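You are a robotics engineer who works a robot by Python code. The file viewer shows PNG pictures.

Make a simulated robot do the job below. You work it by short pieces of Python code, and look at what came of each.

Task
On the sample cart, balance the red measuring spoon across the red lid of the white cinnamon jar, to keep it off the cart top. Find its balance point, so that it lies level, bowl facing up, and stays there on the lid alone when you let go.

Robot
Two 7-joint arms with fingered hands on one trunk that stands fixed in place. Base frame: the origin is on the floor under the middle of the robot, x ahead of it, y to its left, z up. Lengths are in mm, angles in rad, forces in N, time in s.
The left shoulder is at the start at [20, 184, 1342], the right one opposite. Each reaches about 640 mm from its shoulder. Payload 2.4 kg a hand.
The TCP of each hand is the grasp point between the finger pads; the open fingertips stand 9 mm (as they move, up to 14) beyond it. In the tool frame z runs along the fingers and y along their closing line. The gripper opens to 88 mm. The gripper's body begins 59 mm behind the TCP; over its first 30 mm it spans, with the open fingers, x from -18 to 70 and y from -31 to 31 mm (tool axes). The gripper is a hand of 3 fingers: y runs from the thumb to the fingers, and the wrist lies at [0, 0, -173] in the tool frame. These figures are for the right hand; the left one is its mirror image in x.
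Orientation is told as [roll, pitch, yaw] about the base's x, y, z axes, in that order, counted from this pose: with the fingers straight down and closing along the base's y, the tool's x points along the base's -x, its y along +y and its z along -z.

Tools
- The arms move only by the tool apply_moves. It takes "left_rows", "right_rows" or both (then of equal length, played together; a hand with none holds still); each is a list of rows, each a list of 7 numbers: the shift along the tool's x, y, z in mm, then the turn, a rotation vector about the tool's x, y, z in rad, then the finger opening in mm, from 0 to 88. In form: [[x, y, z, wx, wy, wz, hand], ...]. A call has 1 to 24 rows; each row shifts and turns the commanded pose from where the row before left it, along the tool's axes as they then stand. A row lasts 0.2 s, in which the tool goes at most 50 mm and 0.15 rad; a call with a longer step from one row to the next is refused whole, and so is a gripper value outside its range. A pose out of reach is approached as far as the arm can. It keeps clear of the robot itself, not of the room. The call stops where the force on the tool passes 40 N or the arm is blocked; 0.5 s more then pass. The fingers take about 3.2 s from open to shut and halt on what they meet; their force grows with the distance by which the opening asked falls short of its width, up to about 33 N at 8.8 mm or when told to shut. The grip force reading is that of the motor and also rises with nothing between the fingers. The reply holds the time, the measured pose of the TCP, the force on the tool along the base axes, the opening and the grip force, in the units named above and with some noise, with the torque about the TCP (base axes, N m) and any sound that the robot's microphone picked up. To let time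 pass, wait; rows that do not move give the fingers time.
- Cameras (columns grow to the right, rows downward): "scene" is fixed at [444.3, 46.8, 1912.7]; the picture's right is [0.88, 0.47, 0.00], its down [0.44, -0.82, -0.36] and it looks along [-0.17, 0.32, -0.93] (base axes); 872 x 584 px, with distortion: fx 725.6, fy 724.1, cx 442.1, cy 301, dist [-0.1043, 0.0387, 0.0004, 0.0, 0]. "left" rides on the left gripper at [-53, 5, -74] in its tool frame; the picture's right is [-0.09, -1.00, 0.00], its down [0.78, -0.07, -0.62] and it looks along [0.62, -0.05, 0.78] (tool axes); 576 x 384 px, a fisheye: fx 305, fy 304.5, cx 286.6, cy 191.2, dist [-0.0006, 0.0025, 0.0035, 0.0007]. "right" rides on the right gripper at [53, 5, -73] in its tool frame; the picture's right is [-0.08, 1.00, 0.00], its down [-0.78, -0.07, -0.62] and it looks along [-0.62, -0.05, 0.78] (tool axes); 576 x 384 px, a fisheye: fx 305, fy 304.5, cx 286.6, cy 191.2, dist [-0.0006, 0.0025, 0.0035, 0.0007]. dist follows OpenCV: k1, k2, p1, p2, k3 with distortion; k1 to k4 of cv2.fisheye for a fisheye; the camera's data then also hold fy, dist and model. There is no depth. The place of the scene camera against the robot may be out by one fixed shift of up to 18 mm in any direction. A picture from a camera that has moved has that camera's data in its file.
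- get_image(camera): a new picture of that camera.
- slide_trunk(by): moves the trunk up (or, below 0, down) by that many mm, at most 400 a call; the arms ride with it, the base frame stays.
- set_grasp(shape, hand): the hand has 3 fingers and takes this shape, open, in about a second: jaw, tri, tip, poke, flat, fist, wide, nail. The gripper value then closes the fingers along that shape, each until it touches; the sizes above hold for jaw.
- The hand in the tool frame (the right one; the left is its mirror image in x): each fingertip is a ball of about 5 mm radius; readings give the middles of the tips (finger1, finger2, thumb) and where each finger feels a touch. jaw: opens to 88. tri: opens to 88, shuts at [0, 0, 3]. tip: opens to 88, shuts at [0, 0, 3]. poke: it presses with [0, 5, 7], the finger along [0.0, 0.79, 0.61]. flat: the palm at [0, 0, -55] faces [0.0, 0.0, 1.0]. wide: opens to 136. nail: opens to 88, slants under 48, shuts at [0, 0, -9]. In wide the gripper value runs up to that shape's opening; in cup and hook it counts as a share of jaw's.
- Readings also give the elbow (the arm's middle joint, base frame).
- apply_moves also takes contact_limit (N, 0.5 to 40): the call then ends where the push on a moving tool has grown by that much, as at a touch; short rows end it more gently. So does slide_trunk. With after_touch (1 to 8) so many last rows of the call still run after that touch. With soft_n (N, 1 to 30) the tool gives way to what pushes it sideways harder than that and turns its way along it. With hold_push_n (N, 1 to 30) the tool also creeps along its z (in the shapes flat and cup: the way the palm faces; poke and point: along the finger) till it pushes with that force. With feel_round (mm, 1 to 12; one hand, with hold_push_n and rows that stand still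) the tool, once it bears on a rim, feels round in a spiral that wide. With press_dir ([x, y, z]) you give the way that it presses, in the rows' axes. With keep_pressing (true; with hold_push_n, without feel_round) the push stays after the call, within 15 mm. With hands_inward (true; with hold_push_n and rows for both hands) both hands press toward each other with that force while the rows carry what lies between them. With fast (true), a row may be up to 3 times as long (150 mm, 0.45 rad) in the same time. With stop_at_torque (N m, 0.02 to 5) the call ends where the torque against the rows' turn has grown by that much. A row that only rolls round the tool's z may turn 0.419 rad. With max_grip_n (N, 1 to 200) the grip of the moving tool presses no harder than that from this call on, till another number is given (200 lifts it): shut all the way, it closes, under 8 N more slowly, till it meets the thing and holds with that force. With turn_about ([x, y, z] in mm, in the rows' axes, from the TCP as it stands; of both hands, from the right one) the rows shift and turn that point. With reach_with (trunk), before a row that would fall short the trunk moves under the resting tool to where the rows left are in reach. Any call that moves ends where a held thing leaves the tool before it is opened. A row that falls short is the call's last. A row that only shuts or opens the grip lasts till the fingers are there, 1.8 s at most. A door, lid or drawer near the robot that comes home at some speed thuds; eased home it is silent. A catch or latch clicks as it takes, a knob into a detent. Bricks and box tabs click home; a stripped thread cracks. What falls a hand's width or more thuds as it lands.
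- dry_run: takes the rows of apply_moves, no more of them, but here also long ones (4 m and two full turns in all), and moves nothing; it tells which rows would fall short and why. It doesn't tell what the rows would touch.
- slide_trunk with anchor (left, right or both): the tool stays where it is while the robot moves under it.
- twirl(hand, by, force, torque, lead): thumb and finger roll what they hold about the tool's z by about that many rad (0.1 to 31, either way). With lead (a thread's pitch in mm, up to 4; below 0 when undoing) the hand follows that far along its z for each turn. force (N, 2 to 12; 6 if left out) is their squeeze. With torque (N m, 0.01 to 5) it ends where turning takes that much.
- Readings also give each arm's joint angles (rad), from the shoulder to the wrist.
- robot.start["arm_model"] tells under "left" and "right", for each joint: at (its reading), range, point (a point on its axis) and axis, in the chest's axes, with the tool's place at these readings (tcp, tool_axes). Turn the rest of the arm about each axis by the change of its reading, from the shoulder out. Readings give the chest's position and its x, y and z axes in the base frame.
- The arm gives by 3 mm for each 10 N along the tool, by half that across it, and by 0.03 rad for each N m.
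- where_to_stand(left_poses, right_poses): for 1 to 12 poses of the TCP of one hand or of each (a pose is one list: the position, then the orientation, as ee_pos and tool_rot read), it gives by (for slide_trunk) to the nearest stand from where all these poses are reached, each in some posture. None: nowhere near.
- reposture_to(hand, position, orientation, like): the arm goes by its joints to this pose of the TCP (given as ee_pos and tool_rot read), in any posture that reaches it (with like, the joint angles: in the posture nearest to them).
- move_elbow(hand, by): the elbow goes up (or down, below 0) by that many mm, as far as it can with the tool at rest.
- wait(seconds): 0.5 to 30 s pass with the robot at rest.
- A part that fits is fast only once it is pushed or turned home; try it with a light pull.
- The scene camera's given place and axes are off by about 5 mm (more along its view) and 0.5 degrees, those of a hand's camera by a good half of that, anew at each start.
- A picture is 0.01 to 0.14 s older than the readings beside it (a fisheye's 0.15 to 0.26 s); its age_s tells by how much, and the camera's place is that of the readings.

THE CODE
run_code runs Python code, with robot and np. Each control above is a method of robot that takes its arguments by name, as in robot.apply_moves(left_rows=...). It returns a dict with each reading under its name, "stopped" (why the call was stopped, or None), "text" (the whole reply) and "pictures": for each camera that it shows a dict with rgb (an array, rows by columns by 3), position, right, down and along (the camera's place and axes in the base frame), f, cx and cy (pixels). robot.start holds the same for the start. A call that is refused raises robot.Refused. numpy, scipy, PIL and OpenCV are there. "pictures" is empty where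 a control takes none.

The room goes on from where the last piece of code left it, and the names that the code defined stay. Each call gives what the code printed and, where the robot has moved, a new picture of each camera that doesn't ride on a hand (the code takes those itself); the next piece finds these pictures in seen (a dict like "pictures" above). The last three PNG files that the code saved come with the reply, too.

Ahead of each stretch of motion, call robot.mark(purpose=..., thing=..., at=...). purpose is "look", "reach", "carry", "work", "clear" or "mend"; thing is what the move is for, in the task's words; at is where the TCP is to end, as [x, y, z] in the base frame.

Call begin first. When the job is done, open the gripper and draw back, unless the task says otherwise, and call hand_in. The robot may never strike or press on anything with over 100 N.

Request:
begin()

```text
The code runs in /workdir/runs/start0.
time: 0.0
left_ee_pos: [267.5, 363.9, 1397.0]
left_tool_rot: [0.0, -0.001, -0.001]
left_wrist_force: [-0.5, 0.9, -0.2]
left_torque: [0.01, -0.01, 0.01]
left_width: 87.8
left_finger_force: 0.1
left_shape: jaw
left_fingertips: [[-8.3, 48.6, 2.7], [8.3, 49.2, 3.1], [-0.4, -50.2, 2.6]]
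left_joint angles: [2.841, 0.019, -0.801, 1.436, 0.202, -1.482, 0.771]
left_elbow: [107.4, 206.9, 1564.8]
right_ee_pos: [274.3, 31.6, 1346.2]
right_tool_rot: [0.0, -0.001, 0.002]
right_wrist_force: [-0.3, 0.2, 0.3]
right_torque: [0.03, 0.04, 0.03]
right_width: 88.1
right_finger_force: 0.1
right_shape: jaw
right_fingertips: [[8.3, 49.4, 4.0], [-8.1, 49.1, 3.9], [0.1, -50.0, 3.6]]
right_joint angles: [2.649, -0.059, 0.96, 1.464, -0.375, -1.351, -0.576]
right_elbow: [142.4, -148.4, 1540.8]
trunk travel left (down, up): [-555.0, 275.0]
chest position: [-0.1, -0.6, 1342.0]
chest axes: [[1.0, 0.0004, -0.0002], [-0.0004, 1.0, -0.0001], [0.0002, 0.0001, 1.0]]
at 0 s; pictures: scene
```

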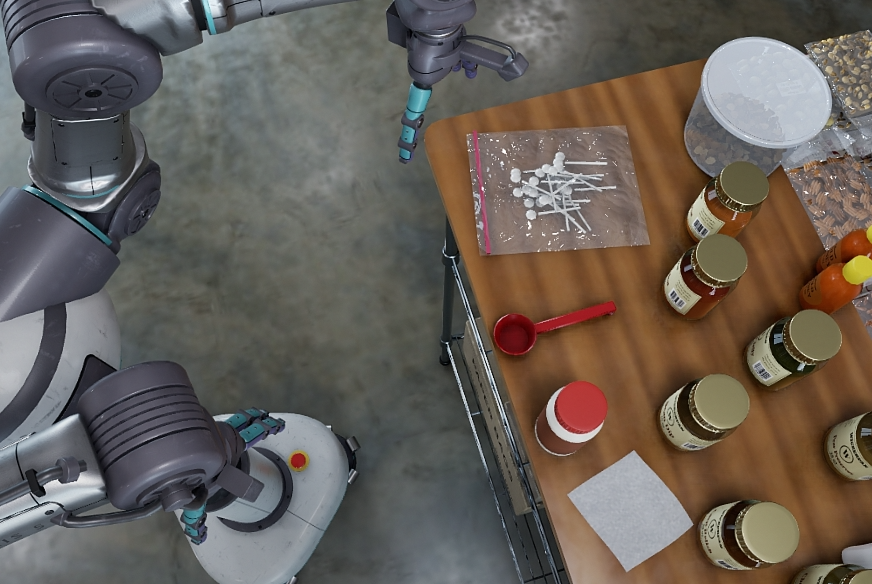

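```python
from PIL import Image
import cv2, json
print(robot.start.keys())
P={}
for c in ['scene','left','right']:
    r=robot.get_image(camera=c)
    p=r['pictures'][c]; P[c]=p
    print(c,{k:v for k,v in p.items() if k!='rgb'})
im=Image.fromarray(P['scene']['rgb']).crop((460,270,680,490)).resize((1100,1100),Image.LANCZOS); im.save('a.png')
Image.fromarray(P['left']['rgb']).resize((1152,768),Image.LANCZOS).save('l.png')
Image.fromarray(P['right']['rgb']).resize((1152,768),Image.LANCZOS).save('r.png')
print(robot.start['arm_model'])
```

```text
dict_keys(['stopped', 'text', 'time', 'left_ee_pos', 'left_tool_rot', 'left_wrist_force', 'left_torque', 'left_width', 'left_finger_force', 'left_shape', 'left_fingertips', 'left_joint angles', 'left_elbow', 'right_ee_pos', 'right_tool_rot', 'right_wrist_force', 'right_torque', 'right_width', 'right_finger_force', 'right_shape', 'right_fingertips', 'right_joint angles', 'right_elbow', 'trunk travel left (down, up)', 'chest position', 'chest axes', 'pictures', 'arm_model'])
scene {'position': array([ 444.3,   46.8, 1912.7]), 'right': array([0.8818, 0.4716, 0.    ]), 'down': array([ 0.4396, -0.8221, -0.3618]), 'along': array([-0.1706,  0.319 , -0.9323]), 'f': 725.6, 'cx': 442.1, 'cy': 301.0, 'fy': 724.1, 'dist': array([-0.1043,  0.0387,  0.0004,  0.    ,  0.    ]), 'model': 'radial', 'age_s': 0.113}
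left {'position': array([ 320.1,  366.7, 1471.5]), 'right': array([ 8.450e-02, -9.964e-01,  6.000e-04]), 'down': array([-0.7807, -0.0658,  0.6214]), 'along': array([-0.6191, -0.053 , -0.7835]), 'f': 305.0, 'cx': 286.6, 'cy': 191.2, 'fy': 304.5, 'dist': array([-0.0006,  0.0025,  0.0035,  0.0007]), 'model': 'fisheye', 'age_s': 0.172}
right {'position': array([ 219.9,   35.2, 1421.4]), 'right': array([8.340e-02, 9.965e-01, 8.000e-04]), 'down': array([ 0.7791, -0.0658,  0.6235]), 'along': array([ 0.6213, -0.0514, -0.7819]), 'f': 305.0, 'cx': 286.6, 'cy': 191.2, 'fy': 304.5, 'dist': array([-0.0006,  0.0025,  0.0035,  0.0007]), 'model': 'fisheye', 'age_s': 0.241}
{'left': {'at': [2.84157, 0.01902, -0.80198, 1.43606, 0.20193, -1.48248, 0.77126], 'range': [[-1.15192, 2.96706], [-0.40143, 2.56563], [-2.56563, 2.56563], [0.03491, 2.51327], [-2.86234, 2.86234], [-2.00713, 2.00713], [-3.00197, 3.00197]], 'point': [[19.7, 123.0, 0.2], [19.7, 184.2, 0.3], [40.9, 185.5, 68.8], [107.6, 207.5, 223.0], [162.0, 256.0, 242.4], [266.2, 363.3, 229.2], [266.2, 363.3, 174.2]], 'axis': [[0.0, -1.0, -0.0001], [-0.9554, 0.0, 0.2953], [-0.2952, -0.0189, -0.9552], [-0.6906, 0.6952, 0.1997], [-0.694, -0.7146, 0.088], [0.7174, -0.6966, 0.0001], [-0.0002, -0.0001, 1.0]], 'slides': [False, False, False, False, False, False, False], 'tcp': [266.2, 363.3, 56.1], 'tool_axes': [[-1.0, -0.0005, -0.0002], [-0.0005, 1.0, 0.0001], [0.0002, 0.0001, -1.0]]}, 'right': {'at': [2.65028, -0.05882, 0.95958, 1.46363, -0.37612, -1.35019, -0.57578], 'range': [[-1.15192, 2.96706], [-0.40143, 2.56563], [-2.56563, 2.56563], [0.03491, 2.51327], [-2.86234, 2.86234], [-2.00713, 2.00713], [-3.00197, 3.00197]], 'point': [[19.7, -123.3, 0.2], [19.7, -184.5, 0.2], [53.5, -180.2, 63.4], [145.0, -149.0, 202.6], [193.4, -91.9, 211.0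], [273.1, 31.1, 178.4], [273.3, 31.1, 123.4]], 'axis': [[0.0, -1.0, -0.0001], [0.8818, 0.0, -0.4716], [0.4708, 0.0587, 0.8803], [-0.738, 0.5729, 0.3565], [0.5309, 0.8191, -0.2171], [0.8394, -0.5435, 0.0021], [0.0027, 0.0003, -1.0]], 'slides': [False, False, False, False, False, False, False], 'tcp': [273.6, 31.2, 5.4], 'tool_axes': [[-1.0, -0.0011, -0.0027], [-0.0011, 1.0, 0.0003], [0.0027, 0.0003, -1.0]]}}
at 0 s; pictures: a.png, l.png, r.png
```

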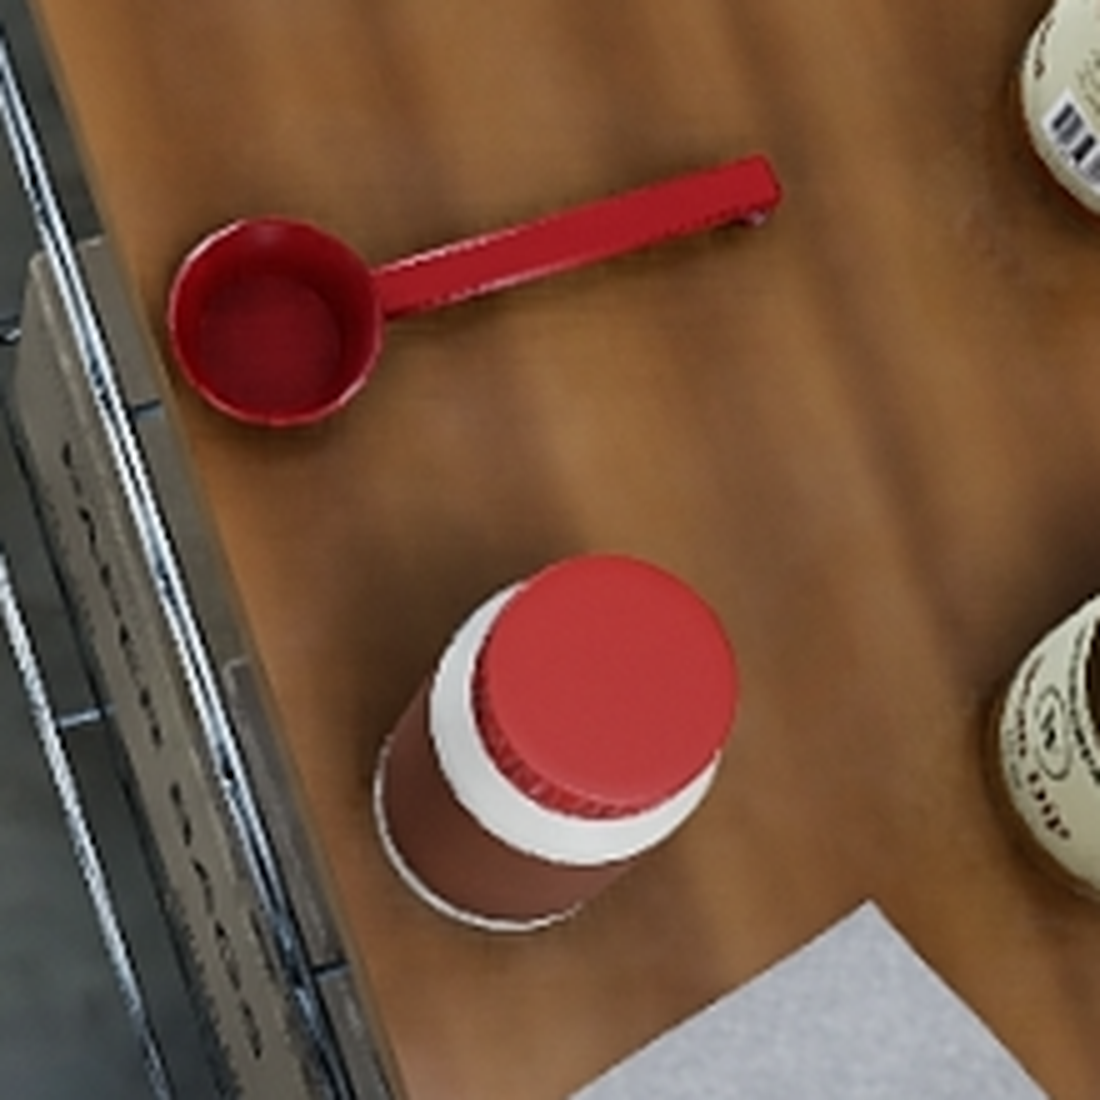

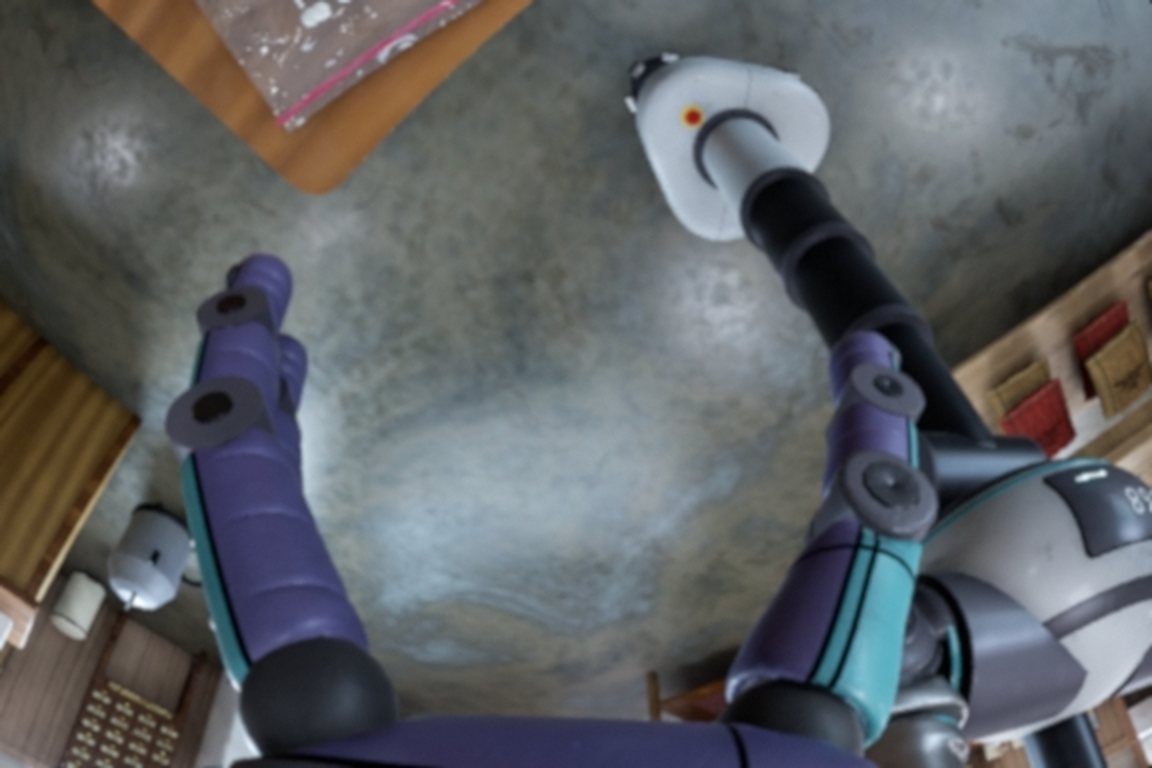

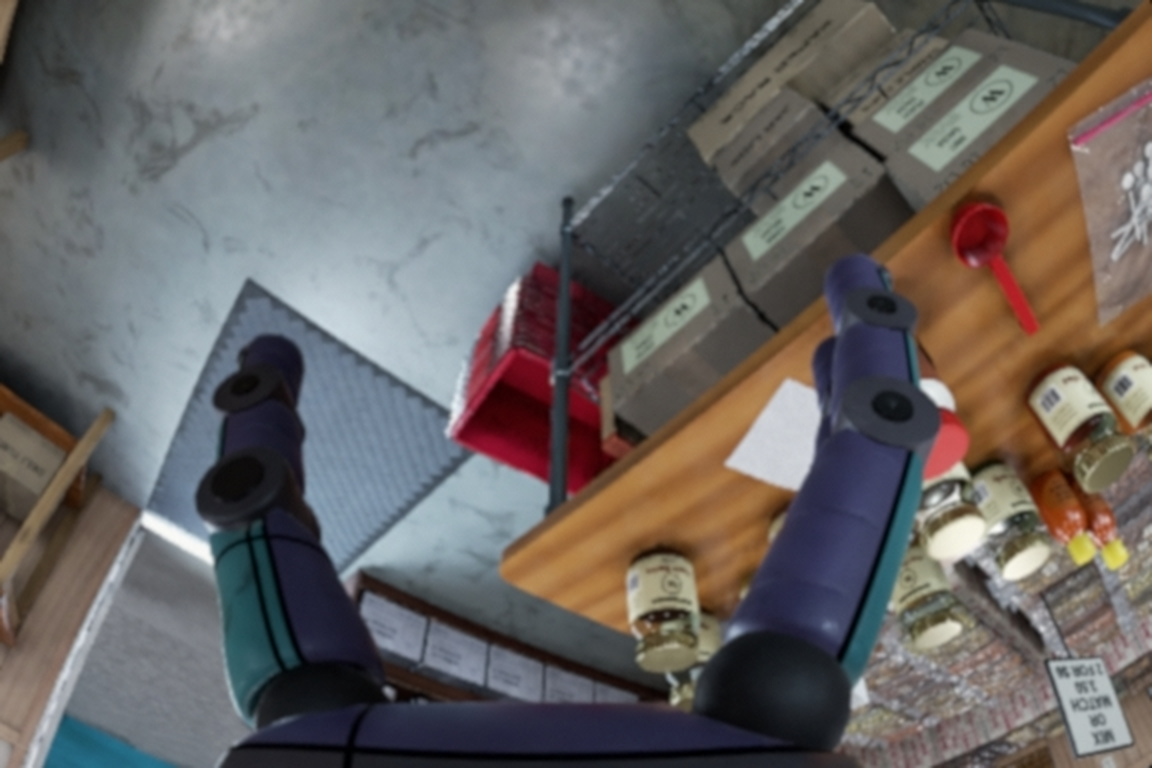

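```python
def Kd(p):
    return np.array([[p['f'],0,p['cx']],[0,p['fy'],p['cy']],[0,0,1.]]),np.array(p['dist'],float)
def ray(p,uv):
    K,d=Kd(p); uv=np.array(uv,float).reshape(-1,1,2)
    n=(cv2.fisheye.undistortPoints(uv,K,d) if p['model']=='fisheye' else cv2.undistortPoints(uv,K,d)).reshape(-1,2)
    v=n[:,:1]*p['right']+n[:,1:]*p['down']+p['along']
    v/=np.linalg.norm(v,axis=1,keepdims=True)
    return v if len(v)>1 else v[0]
def proj(p,X):
    K,d=Kd(p); X=np.array(X,float).reshape(-1,3)-p['position']
    C=np.stack([X@p['right'],X@p['down'],X@p['along']],1)
    if p['model']=='fisheye':
        r=np.hypot(C[:,0],C[:,1]); th=np.arctan2(r,C[:,2]); td=th*(1+d[0]*th**2+d[1]*th**4+d[2]*th**6+d[3]*th**8)
        s=td/np.maximum(r,1e-9); return np.stack([K[0,0]*C[:,0]*s+K[0,2],K[1,1]*C[:,1]*s+K[1,2]],1)
    return cv2.projectPoints(C.reshape(-1,1,3),np.zeros(3),np.zeros(3),K,d)[0].reshape(-1,2)
def onz(p,uv,z):
    v=np.atleast_2d(ray(p,uv)); X=p['position']+v*((z-p['position'][2])/v[:,2])[:,None]
    return X if len(X)>1 else X[0]
def tri(*obs):
    A=np.zeros((3,3));b=np.zeros(3)
    for p,uv in obs:
        v=ray(p,uv);M=np.eye(3)-np.outer(v,v);A+=M;b+=M@p['position']
    X=np.linalg.solve(A,b)
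    return X.round(1),[round(float(np.linalg.norm(np.cross(X-p['position'],ray(p,uv)))),1) for p,uv in obs]
def avg(c,n=8):
    ps=[robot.get_image(camera=c)['pictures'][c] for _ in range(n)]
    p=dict(ps[-1]); p['rgb']=np.mean([q['rgb'].astype(float) for q in ps],0).round().astype(np.uint8)
    for k in ['position','right','down','along']: p[k]=np.mean([q[k] for q in ps],0)
    return p
def crop(p,box,s,name,pts=None,gamma=1):
    a=p['rgb'][box[1]:box[3],box[0]:box[2]]
    a=(255*(a/255.)**gamma).astype(np.uint8)
    a=cv2.resize(a,None,fx=s,fy=s,interpolation=cv2.INTER_CUBIC)
    if pts is not None:
        for u,v in pts: cv2.circle(a,(int(round((u-box[0]+.5)*s-.5)),int(round((v-box[1]+.5)*s-.5))),1,(0,255,0),-1)
    Image.fromarray(a).save(name)
S0=avg('scene');R0=avg('right');L0=avg('left')
print('bowl',tri((S0,(514.7,334)),(R0,(490,117))))
print('hend',tri((S0,(614,306)),(R0,(516,165.5))))
print('napkin',tri((S0,(567.5,494.5)),(R0,(393.5,188.5))))
print('napkin2',tri((S0,(626,571.5)),(R0,(362,231.5))))
print('bag',tri((S0,(481,255)),(R0,(533,66))))
print('bag',tri((S0,(650,244)),(R0,(549.5,163))))
print('bagL',tri((S0,(467,134)),(L0,(145,66))))
crop(R0,(440,80,560,260),6,'r.png',gamma=.7)
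crop(S0,(480,285,630,370),8,'a.png',gamma=.6)
```

```text
bowl (array([ 392.6,  339.1, 1050.6]), [7.7, 7.7])
hend (array([ 488.2,  433.5, 1049.4]), [7.5, 7.5])
napkin (array([ 532.5,  193.6, 1038.2]), [5.8, 5.8])
napkin2 (array([ 628.5,  145.7, 1040.4]), [5.2, 5.2])
bag (array([ 305.2,  424.6, 1031.4]), [9.2, 9.2])
bag (array([ 497.1,  547.7, 1033.5]), [6.9, 6.9])
bagL (array([ 230.3,  517.6, 1153.1]), [2.7, 2.7])
at 0 s; pictures: r.png, a.png
```

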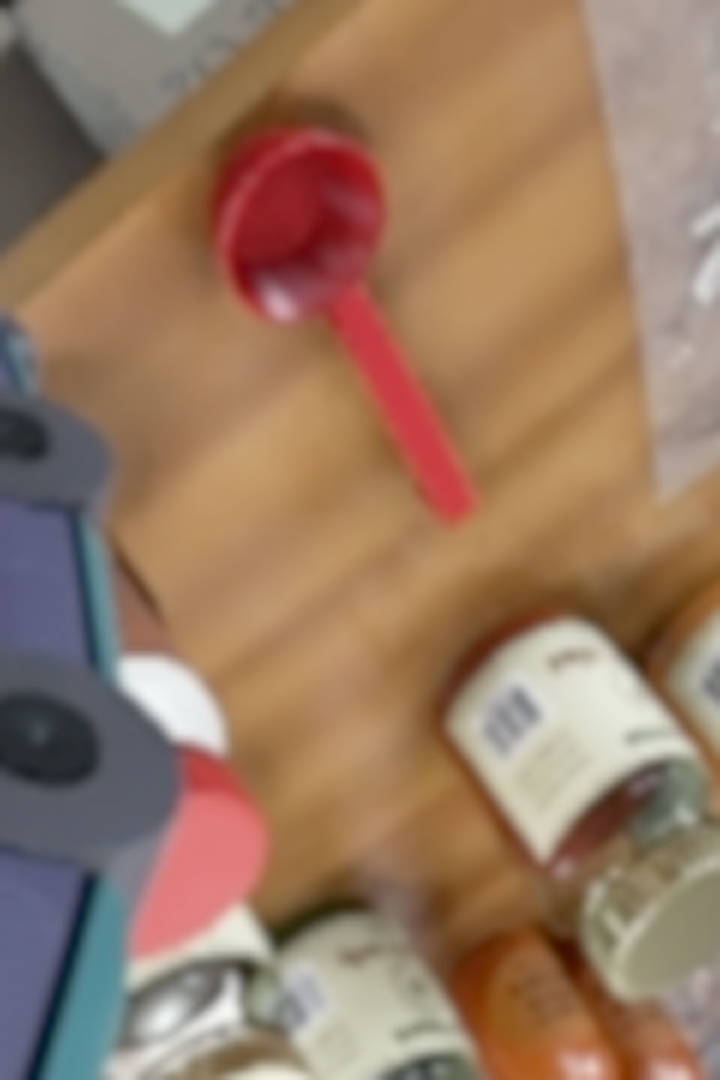

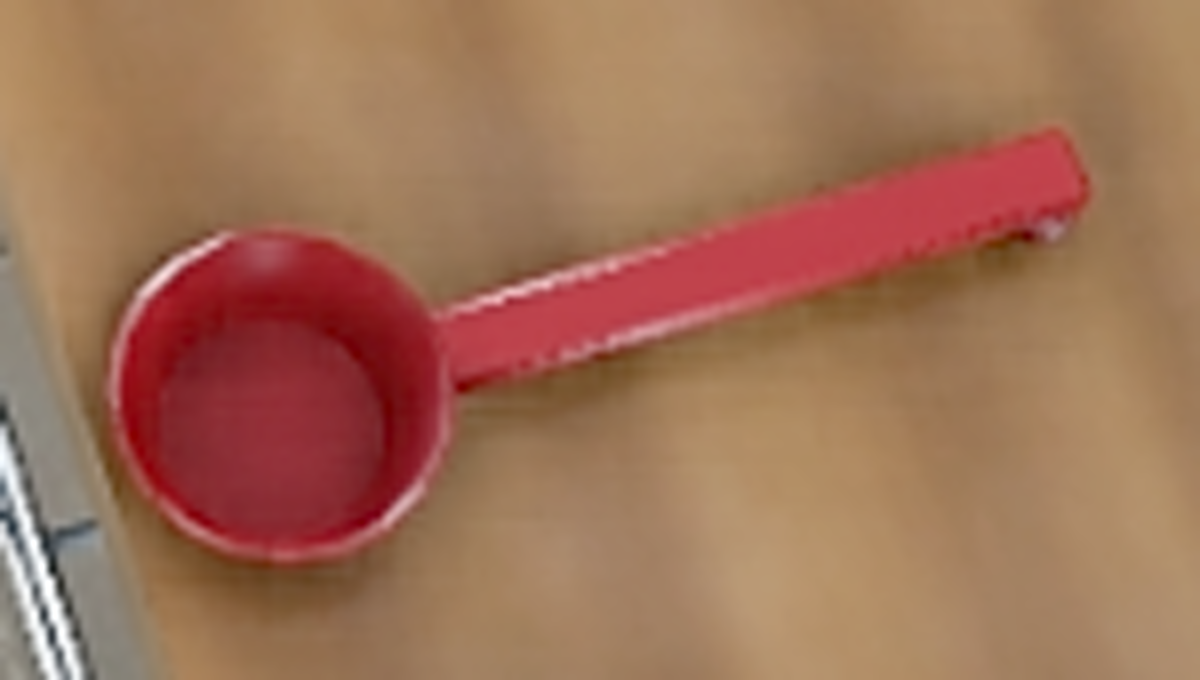

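```python
import time
for i in range(3):
    t=time.time();r=robot.get_image(camera='left'); print(time.time()-t,{k:v for k,v in r.items() if k not in('pictures',)})
from scipy.spatial.transform import Rotation as Rot
R_0=np.diag([-1.,1,-1])
def Rm(rpy): return Rot.from_euler('xyz',rpy).as_matrix()@R_0
st=robot.start
pts=[]
for h in ['left','right']:
    X=np.array(st[h+'_ee_pos'])+np.array(st[h+'_fingertips'])@Rm(st[h+'_tool_rot']).T
    print(X,proj(S0,X)); pts+=list(proj(S0,X))
S0=avg('scene',16)
crop(S0,(370,80,450,180),8,'l.png',pts)
crop(S0,(150,390,310,560),6,'r.png',pts)
crop(S0,(585,290,630,330),24,'a.png',gamma=.6)
```

```text
1.1537656784057617 {'stopped': None, 'text': 'taken', 'taken': ''}
0.760676383972168 {'stopped': None, 'text': 'taken', 'taken': ''}
0.8782975673675537 {'stopped': None, 'text': 'taken', 'taken': ''}
[[ 275.85129169  412.49167301 1394.30830135]
 [ 259.25230829  413.10827229 1393.89170155]
 [ 267.85239961  313.6996225  1394.4004013 ]] [[469.45242625  87.50374769]
 [452.98429573  80.08753517]
 [406.20225832 169.07356719]]
[[ 265.90522081   80.98330922 1342.191702  ]
 [ 282.30567981   80.71610958 1342.30810195]
 [ 274.30360018  -18.4000928  1342.5999018 ]] [[264.9958843  426.06246957]
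 [282.04523964 436.09567475]
 [204.48269901 544.07525487]]
at 0 s; pictures: l.png, r.png, a.png
```

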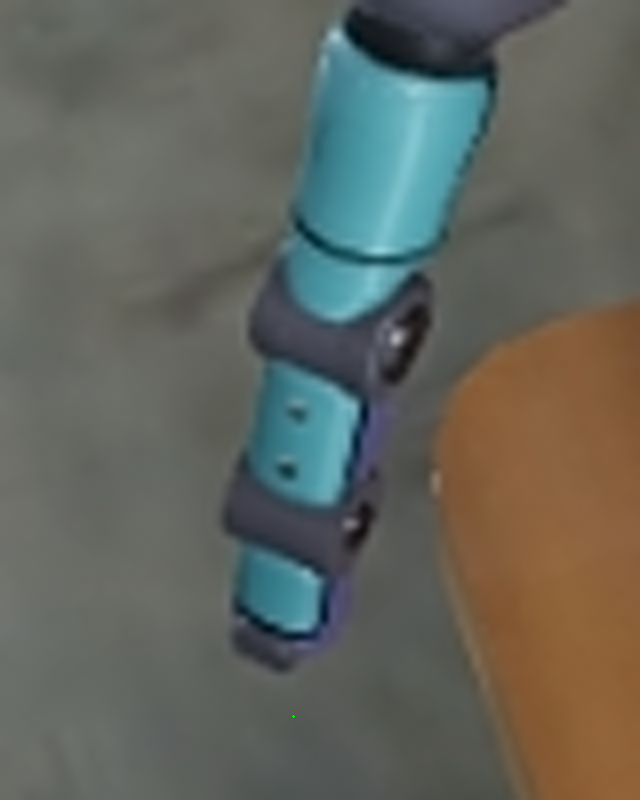

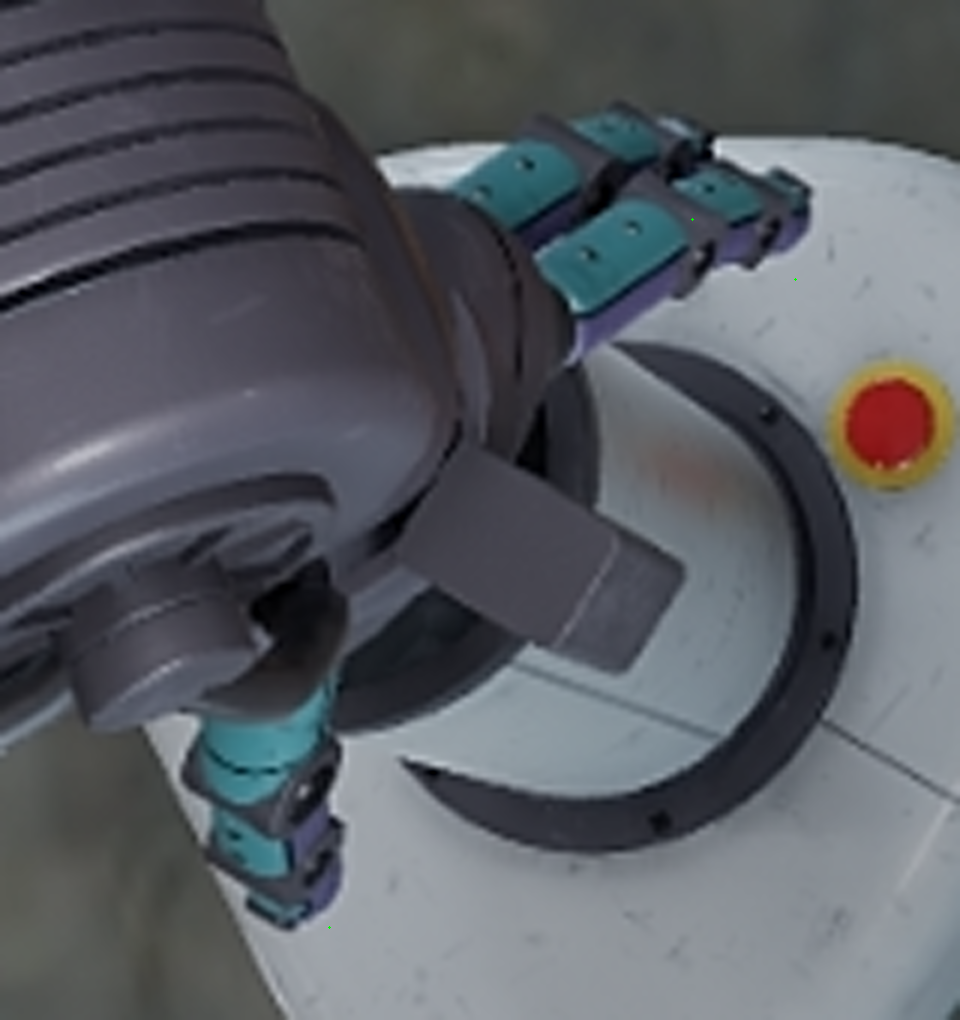

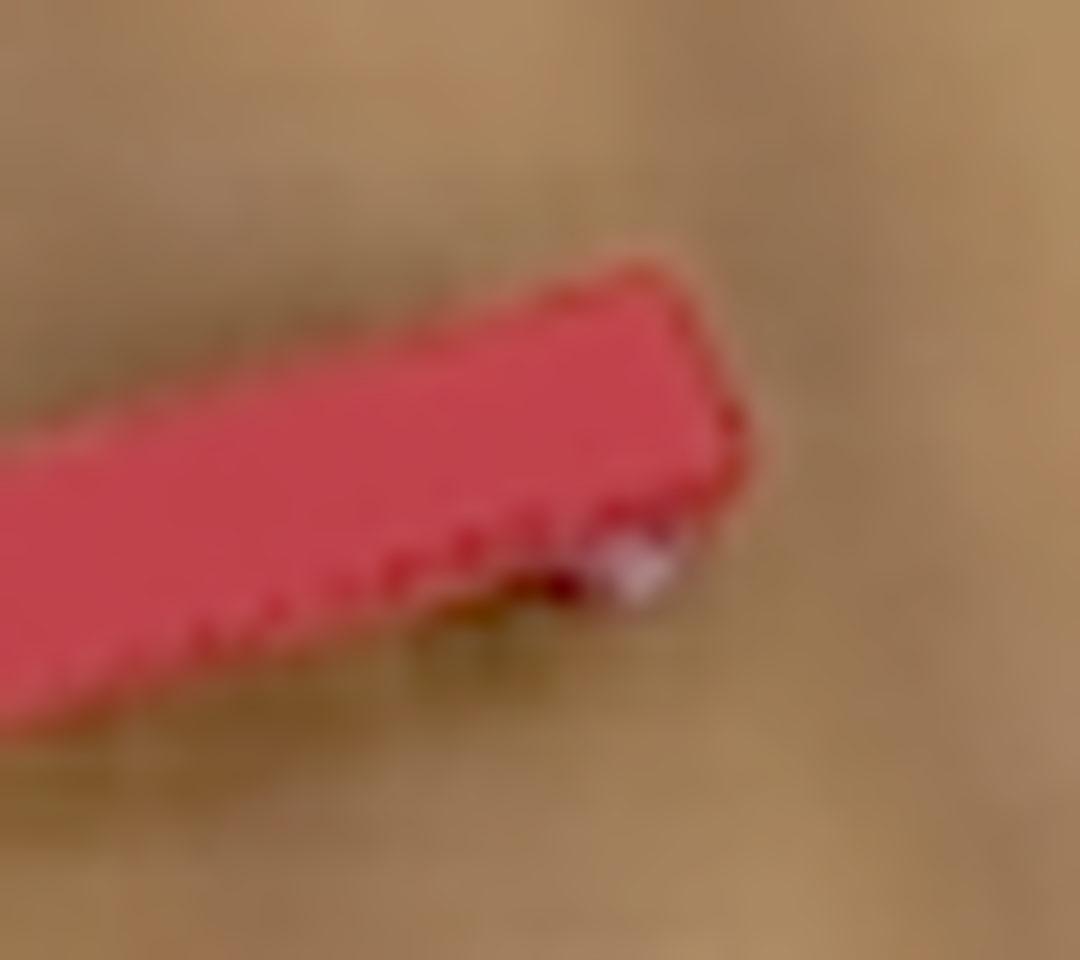

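```python
from scipy.optimize import least_squares
tipsX=np.array([[267.85,313.7,1394.4],[265.9,81,1342.2],[282.3,80.7,1342.3],[274.3,-18.4,1342.6]])
tipsU=np.array([[405.5,157.5],[263.5,415.5],[280,425],[199.5,537.5]])
pairs=[((514.9,334),(490.5,118)),((614,305),(516.5,165.5)),((567.5,494.5),(393.5,188.5)),((626,571.5),(362,231.5)),((481,255),(533,66)),((650,244),(549.5,163))]
def adj(p,x):
    q=dict(p);Q=Rot.from_rotvec(x[3:6]).as_matrix();q['position']=p['position']+x[:3]
    for k in['right','down','along']:q[k]=Q@p[k]
    return q
def res(x):
    s=adj(S0,x[:6]);r=adj(R0,x[6:])
    o=list((proj(s,tipsX)-tipsU).ravel()/1.5)
    for a,b in pairs:
        n=np.cross(ray(s,a),ray(r,b));n/=np.linalg.norm(n);o.append(n@(s['position']-r['position'])/2)
    return np.r_[o,x[:3]/11,x[3:6]/.006,x[6:9]/2,x[9:]/.004]
f=least_squares(res,np.zeros(12),x_scale=[1,1,1,.001,.001,.001]*2);print(f.x.round(4),f.fun.round(1))
xs=f.x[:6];Sc=adj(S0,xs);Rc=adj(R0,f.x[6:])
for a,b in pairs: print(tri((Sc,a),(Rc,b)))
for z in (1030,1040,1050): print('jar base',onz(Sc,(562.5,428.5),z))
for z in (1120,1130,1140,1150,1160): print('lid',onz(Sc,(582,405),z), np.linalg.norm(onz(Sc,(557,405),z)-onz(Sc,(607.3,405),z)))
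```

```text
[-4.4010e-01 -3.2782e+00 -8.9973e+00 -3.0000e-03 -6.1000e-03 -3.0000e-04
 -1.8835e+00  1.0559e+00  8.9270e-01  2.7000e-03  2.8000e-03  1.8000e-03] [-0.  -0.8 -0.9  0.5 -0.4  1.   0.9 -1.3 -0.4 -0.3  0.1  0.2 -1.5  0.8
 -0.  -0.3 -0.8 -0.5 -1.  -0.1 -0.9  0.5  0.4  0.7  0.7  0.5]
(array([ 393.9,  335.3, 1052.6]), [0.4, 0.4])
(array([ 487.6,  430.2, 1050.4]), [0.3, 0.3])
(array([ 535.5,  192.8, 1032.4]), [0.1, 0.1])
(array([ 632.1,  144.8, 1034.7]), [0.2, 0.2])
(array([ 306.3,  418.1, 1034.7]), [1.5, 1.5])
(array([ 496.2,  541.1, 1035.7]), [0.8, 0.8])
jar base [ 496.97712738  261.9210699  1030.        ]
jar base [ 496.36917237  259.42137235 1040.        ]
jar base [ 495.76121735  256.92167479 1050.        ]
lid [ 499.56665044  273.28496676 1120.        ] 55.93333614932933
lid [ 498.85583604  270.35320264 1130.        ] 55.21963013666884
lid [ 498.14502164  267.42143852 1140.        ] 54.50592412400825
lid [ 497.43420724  264.4896744  1150.        ] 53.792218111347694
lid [ 496.72339284  261.55791029 1160.        ] 53.07851209868711
at 0 s; pictures: none, as the robot has not moved
```

```python
r=robot.wait(seconds=2);print(r['text'])
r=robot.wait(seconds=2);print({k:v for k,v in r.items() if 'force' in k or 'torque' in k})
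for pose in ([394,335,1050,0,0,.79],[440,382,1050,0,0,.79],[444,252,1165,0,0,.16],[458,223,1165,0,0,.79],[420,360,1200,0,-.3,.79],[394,335,1050,0,0,-2.35]):
    print(pose,robot.where_to_stand(left_poses=[pose])['text'])
```

```text
time: 2.0
left_ee_pos: [267.6, 363.8, 1397.0]
left_tool_rot: [0.0, -0.001, -0.001]
left_wrist_force: [-0.5, 0.3, -0.1]
left_mean force: [0.0, 0.09, 0.09]
left_torque: [-0.03, 0.01, 0.0]
left_width: 87.8
left_finger_force: 0.1
left_shape: jaw
left_fingertips: [[-8.3, 48.6, 2.7], [8.3, 49.2, 3.1], [-0.4, -50.2, 2.6]]
left_joint angles: [2.841, 0.019, -0.801, 1.436, 0.202, -1.482, 0.771]
left_elbow: [107.4, 206.9, 1564.8]
right_ee_pos: [274.3, 31.5, 1346.2]
right_tool_rot: [0.0, -0.001, 0.002]
right_wrist_force: [0.0, 0.2, 0.4]
right_mean force: [0.02, 0.07, -0.01]
right_torque: [0.01, 0.01, -0.02]
right_width: 88.1
right_finger_force: 0.1
right_shape: jaw
right_fingertips: [[8.3, 49.4, 4.0], [-8.1, 49.1, 3.9], [0.1, -50.0, 3.6]]
right_joint angles: [2.651, -0.059, 0.96, 1.464, -0.375, -1.351, -0.576]
right_elbow: [142.4, -148.4, 1540.8]
trunk travel left (down, up): [-555.0, 275.0]
chest position: [-0.1, -0.6, 1342.0]
chest axes: [[1.0, 0.0, -0.0002], [0.0, 1.0, -0.0001], [0.0002, 0.0001, 1.0]]
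{'left_wrist_force': [-0.5, 0.3, -0.1], 'left_mean force': [0.0, 0.21, 0.09], 'left_torque': [-0.01, 0.0, -0.02], 'left_finger_force': 0.0, 'right_wrist_force': [-0.8, 1.2, 0.1], 'right_mean force': [-0.11, -0.21, 0.02], 'right_torque': [0.01, -0.03, 0.0], 'right_finger_force': 0.0}
[394, 335, 1050, 0, 0, 0.79] by: -100.0
[440, 382, 1050, 0, 0, 0.79] by: None
[444, 252, 1165, 0, 0, 0.16] by: 0.0
[458, 223, 1165, 0, 0, 0.79] by: 0.0
[420, 360, 1200, 0, -0.3, 0.79] by: 0.0
[394, 335, 1050, 0, 0, -2.35] by: -100.0
at 4 s; pictures: scene
```

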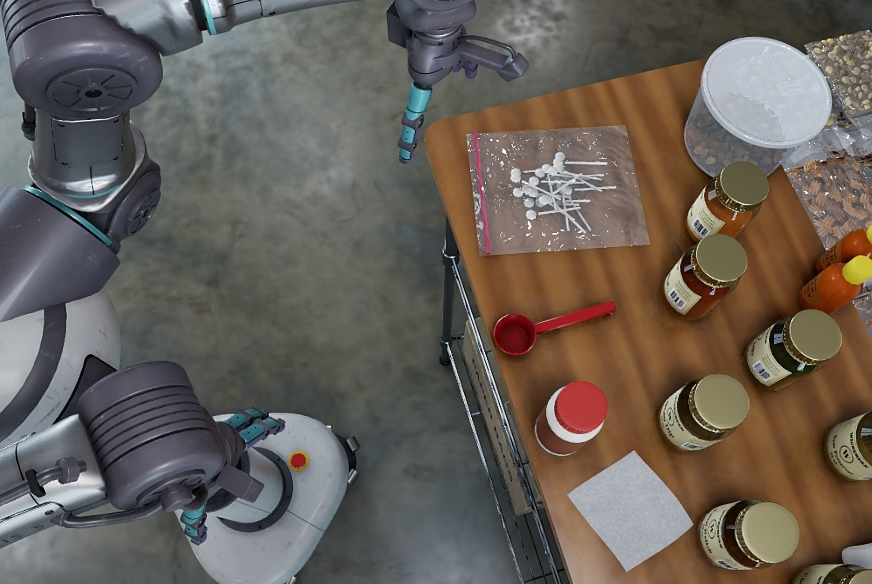

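```python
from scipy.spatial.transform import Slerp
cmd={'p':np.array(r['left_ee_pos']),'R':Rm(r['left_tool_rot']),'w':88.}
def rows_to(wps,step=35,astep=.14,c=None):
    c=dict(c or cmd);rows=[]
    for wp in wps:
        p,R,w=wp[:3];p=np.array(p,float);R=Rm(R) if np.shape(R)==(3,) else R
        rv=Rot.from_matrix(c['R'].T@R).as_rotvec()
        n=wp[3] if len(wp)>3 else max(1,int(np.ceil(max(np.linalg.norm(p-c['p'])/step,np.linalg.norm(rv)/astep))))
        Rk=c['R']
        for i in range(n):
            rows.append([*map(float,Rk.T@(p-c['p'])/n),*map(float,rv/n),float(c['w']+(w-c['w'])*(i+1)/n)])
            Rk=Rk@Rot.from_rotvec(rv/n).as_matrix()
        c={'p':p,'R':R,'w':w}
    return rows,c
def show(r):
    print('stopped:',r['stopped'],{k.replace('left_',''):v for k,v in r.items() if (k.startswith('left') or k in('time','chest position') or 'sound' in k)})
def go(wps,step=35,**kw):
    global cmd,last
    rows,c=rows_to(wps,step); last=robot.apply_moves(left_rows=rows,**kw); cmd=c
    if last['stopped']: cmd={'p':np.array(last['left_ee_pos']),'R':c['R'],'w':c['w']}
    show(last);return last
Y=np.radians(45.4-180)
rows,_=rows_to([([345,360,1170],[0,0,Y],80,3),([394,335,1090],[0,0,Y],75,1),([394,335,1048],[0,0,Y],75,1),([394,335,1185],[0,0,Y],75,1),([458,223,1185],[0,0,Y],75,1),([458,223,1155],[0,0,Y],75,1)])
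print(robot.dry_run(left_rows=rows)['text'])
for uv in [(720,402),(719,259),(815,335),(743,185)]: print(onz(Sc,uv,1150))
```

```text
every row is in reach
left fingertips at the last pose, as now bent (base frame): [[486.0, 183.0, 1153.0], [497.0, 194.0, 1152.0], [421.0, 258.0, 1153.0]]
[ 628.81708612  337.20782817 1150.        ]
[ 568.61733336  496.12096718 1150.        ]
[ 699.41193845  460.68319149 1150.        ]
[ 561.25547531  604.22663684 1150.        ]
at 4 s; pictures: scene
```

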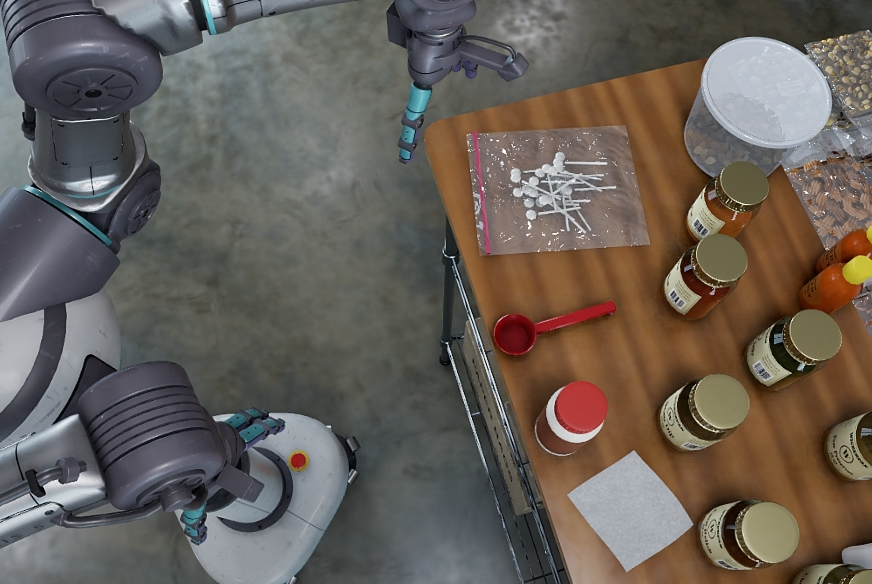

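```python
robot.mark(purpose='reach',thing='red measuring spoon',at=[394,335,1048])
go([([352,392,1120],[0,0,np.radians(-140)],84)])
L1=avg('left',8)
crop(L1,(0,0,576,384),2,'l.png',proj(L1,[[393.9,335.3,1052.6],[487.6,430.2,1050.4],[496.7,262,1155]]))
```

```text
stopped: None {'time': 8.1, 'ee_pos': [351.7, 392.3, 1121.7], 'tool_rot': [-0.001, -0.003, -2.443], 'wrist_force': [-0.2, 0.1, 1.1], 'torque': [-0.02, -0.01, 0.01], 'width': 84.2, 'finger_force': 0.0, 'shape': 'jaw', 'fingertips': [[-8.2, 46.9, 3.7], [7.8, 46.7, 3.5], [0.3, -48.3, 3.2]], 'joint angles': [2.204, 0.658, -0.075, 1.337, -0.436, -0.799, -1.154], 'elbow': [184.8, 332.4, 1430.9], "left joints allow a turn about the tool's z of": [2.094, -5.061], 'chest position': [0.0, -0.4, 1342.2]}
at 8 s; pictures: scene, l.png
```

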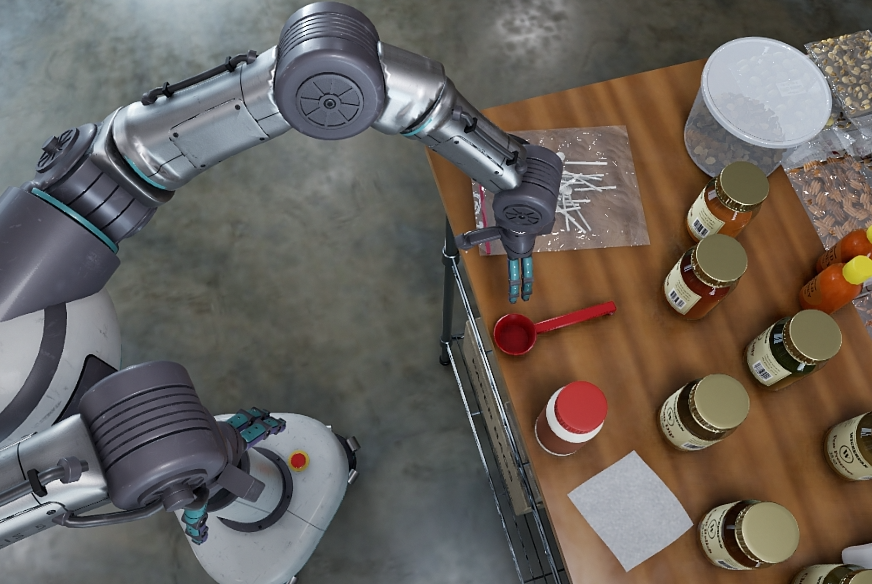

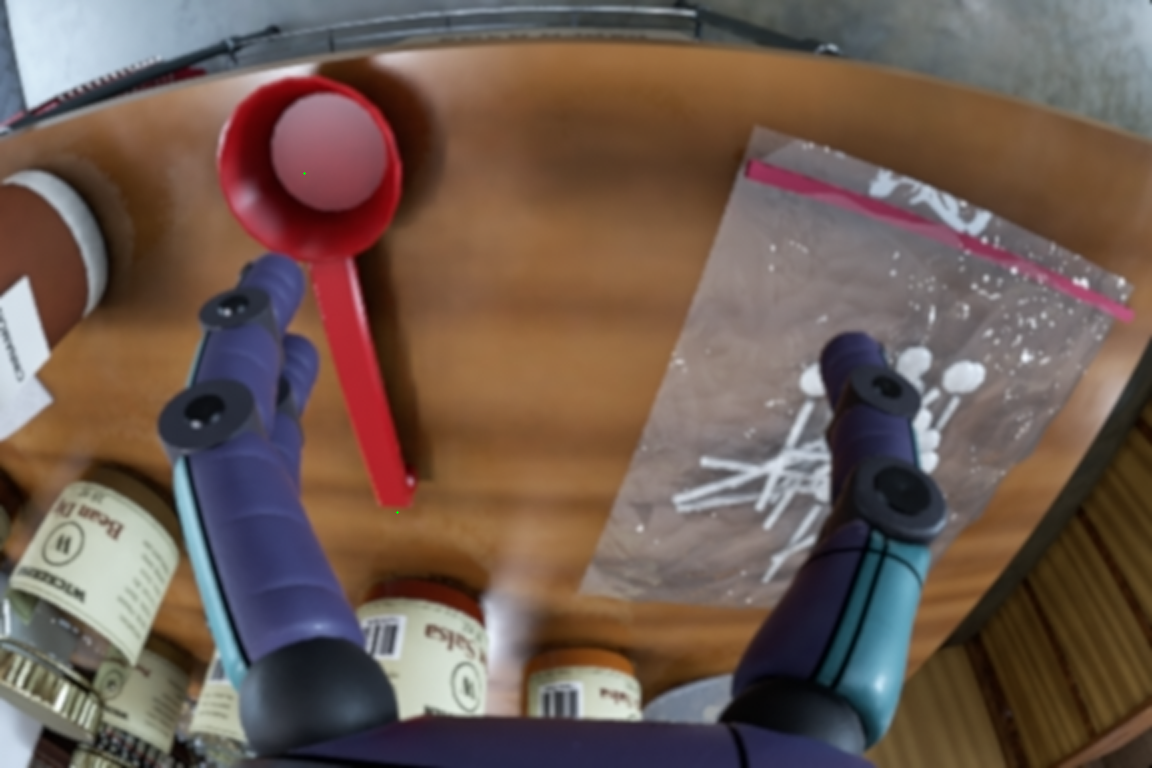

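```python
S1=avg('scene',6)
crop(L1,(100,25,240,145),8,'a.png',gamma=.6)
crop(L1,(135,120,245,265),8,'l.png',gamma=.6)
crop(L1,(175,220,225,265),20,'r.png',gamma=.6)
```

```text
at 8 s; pictures: a.png, l.png, r.png
```

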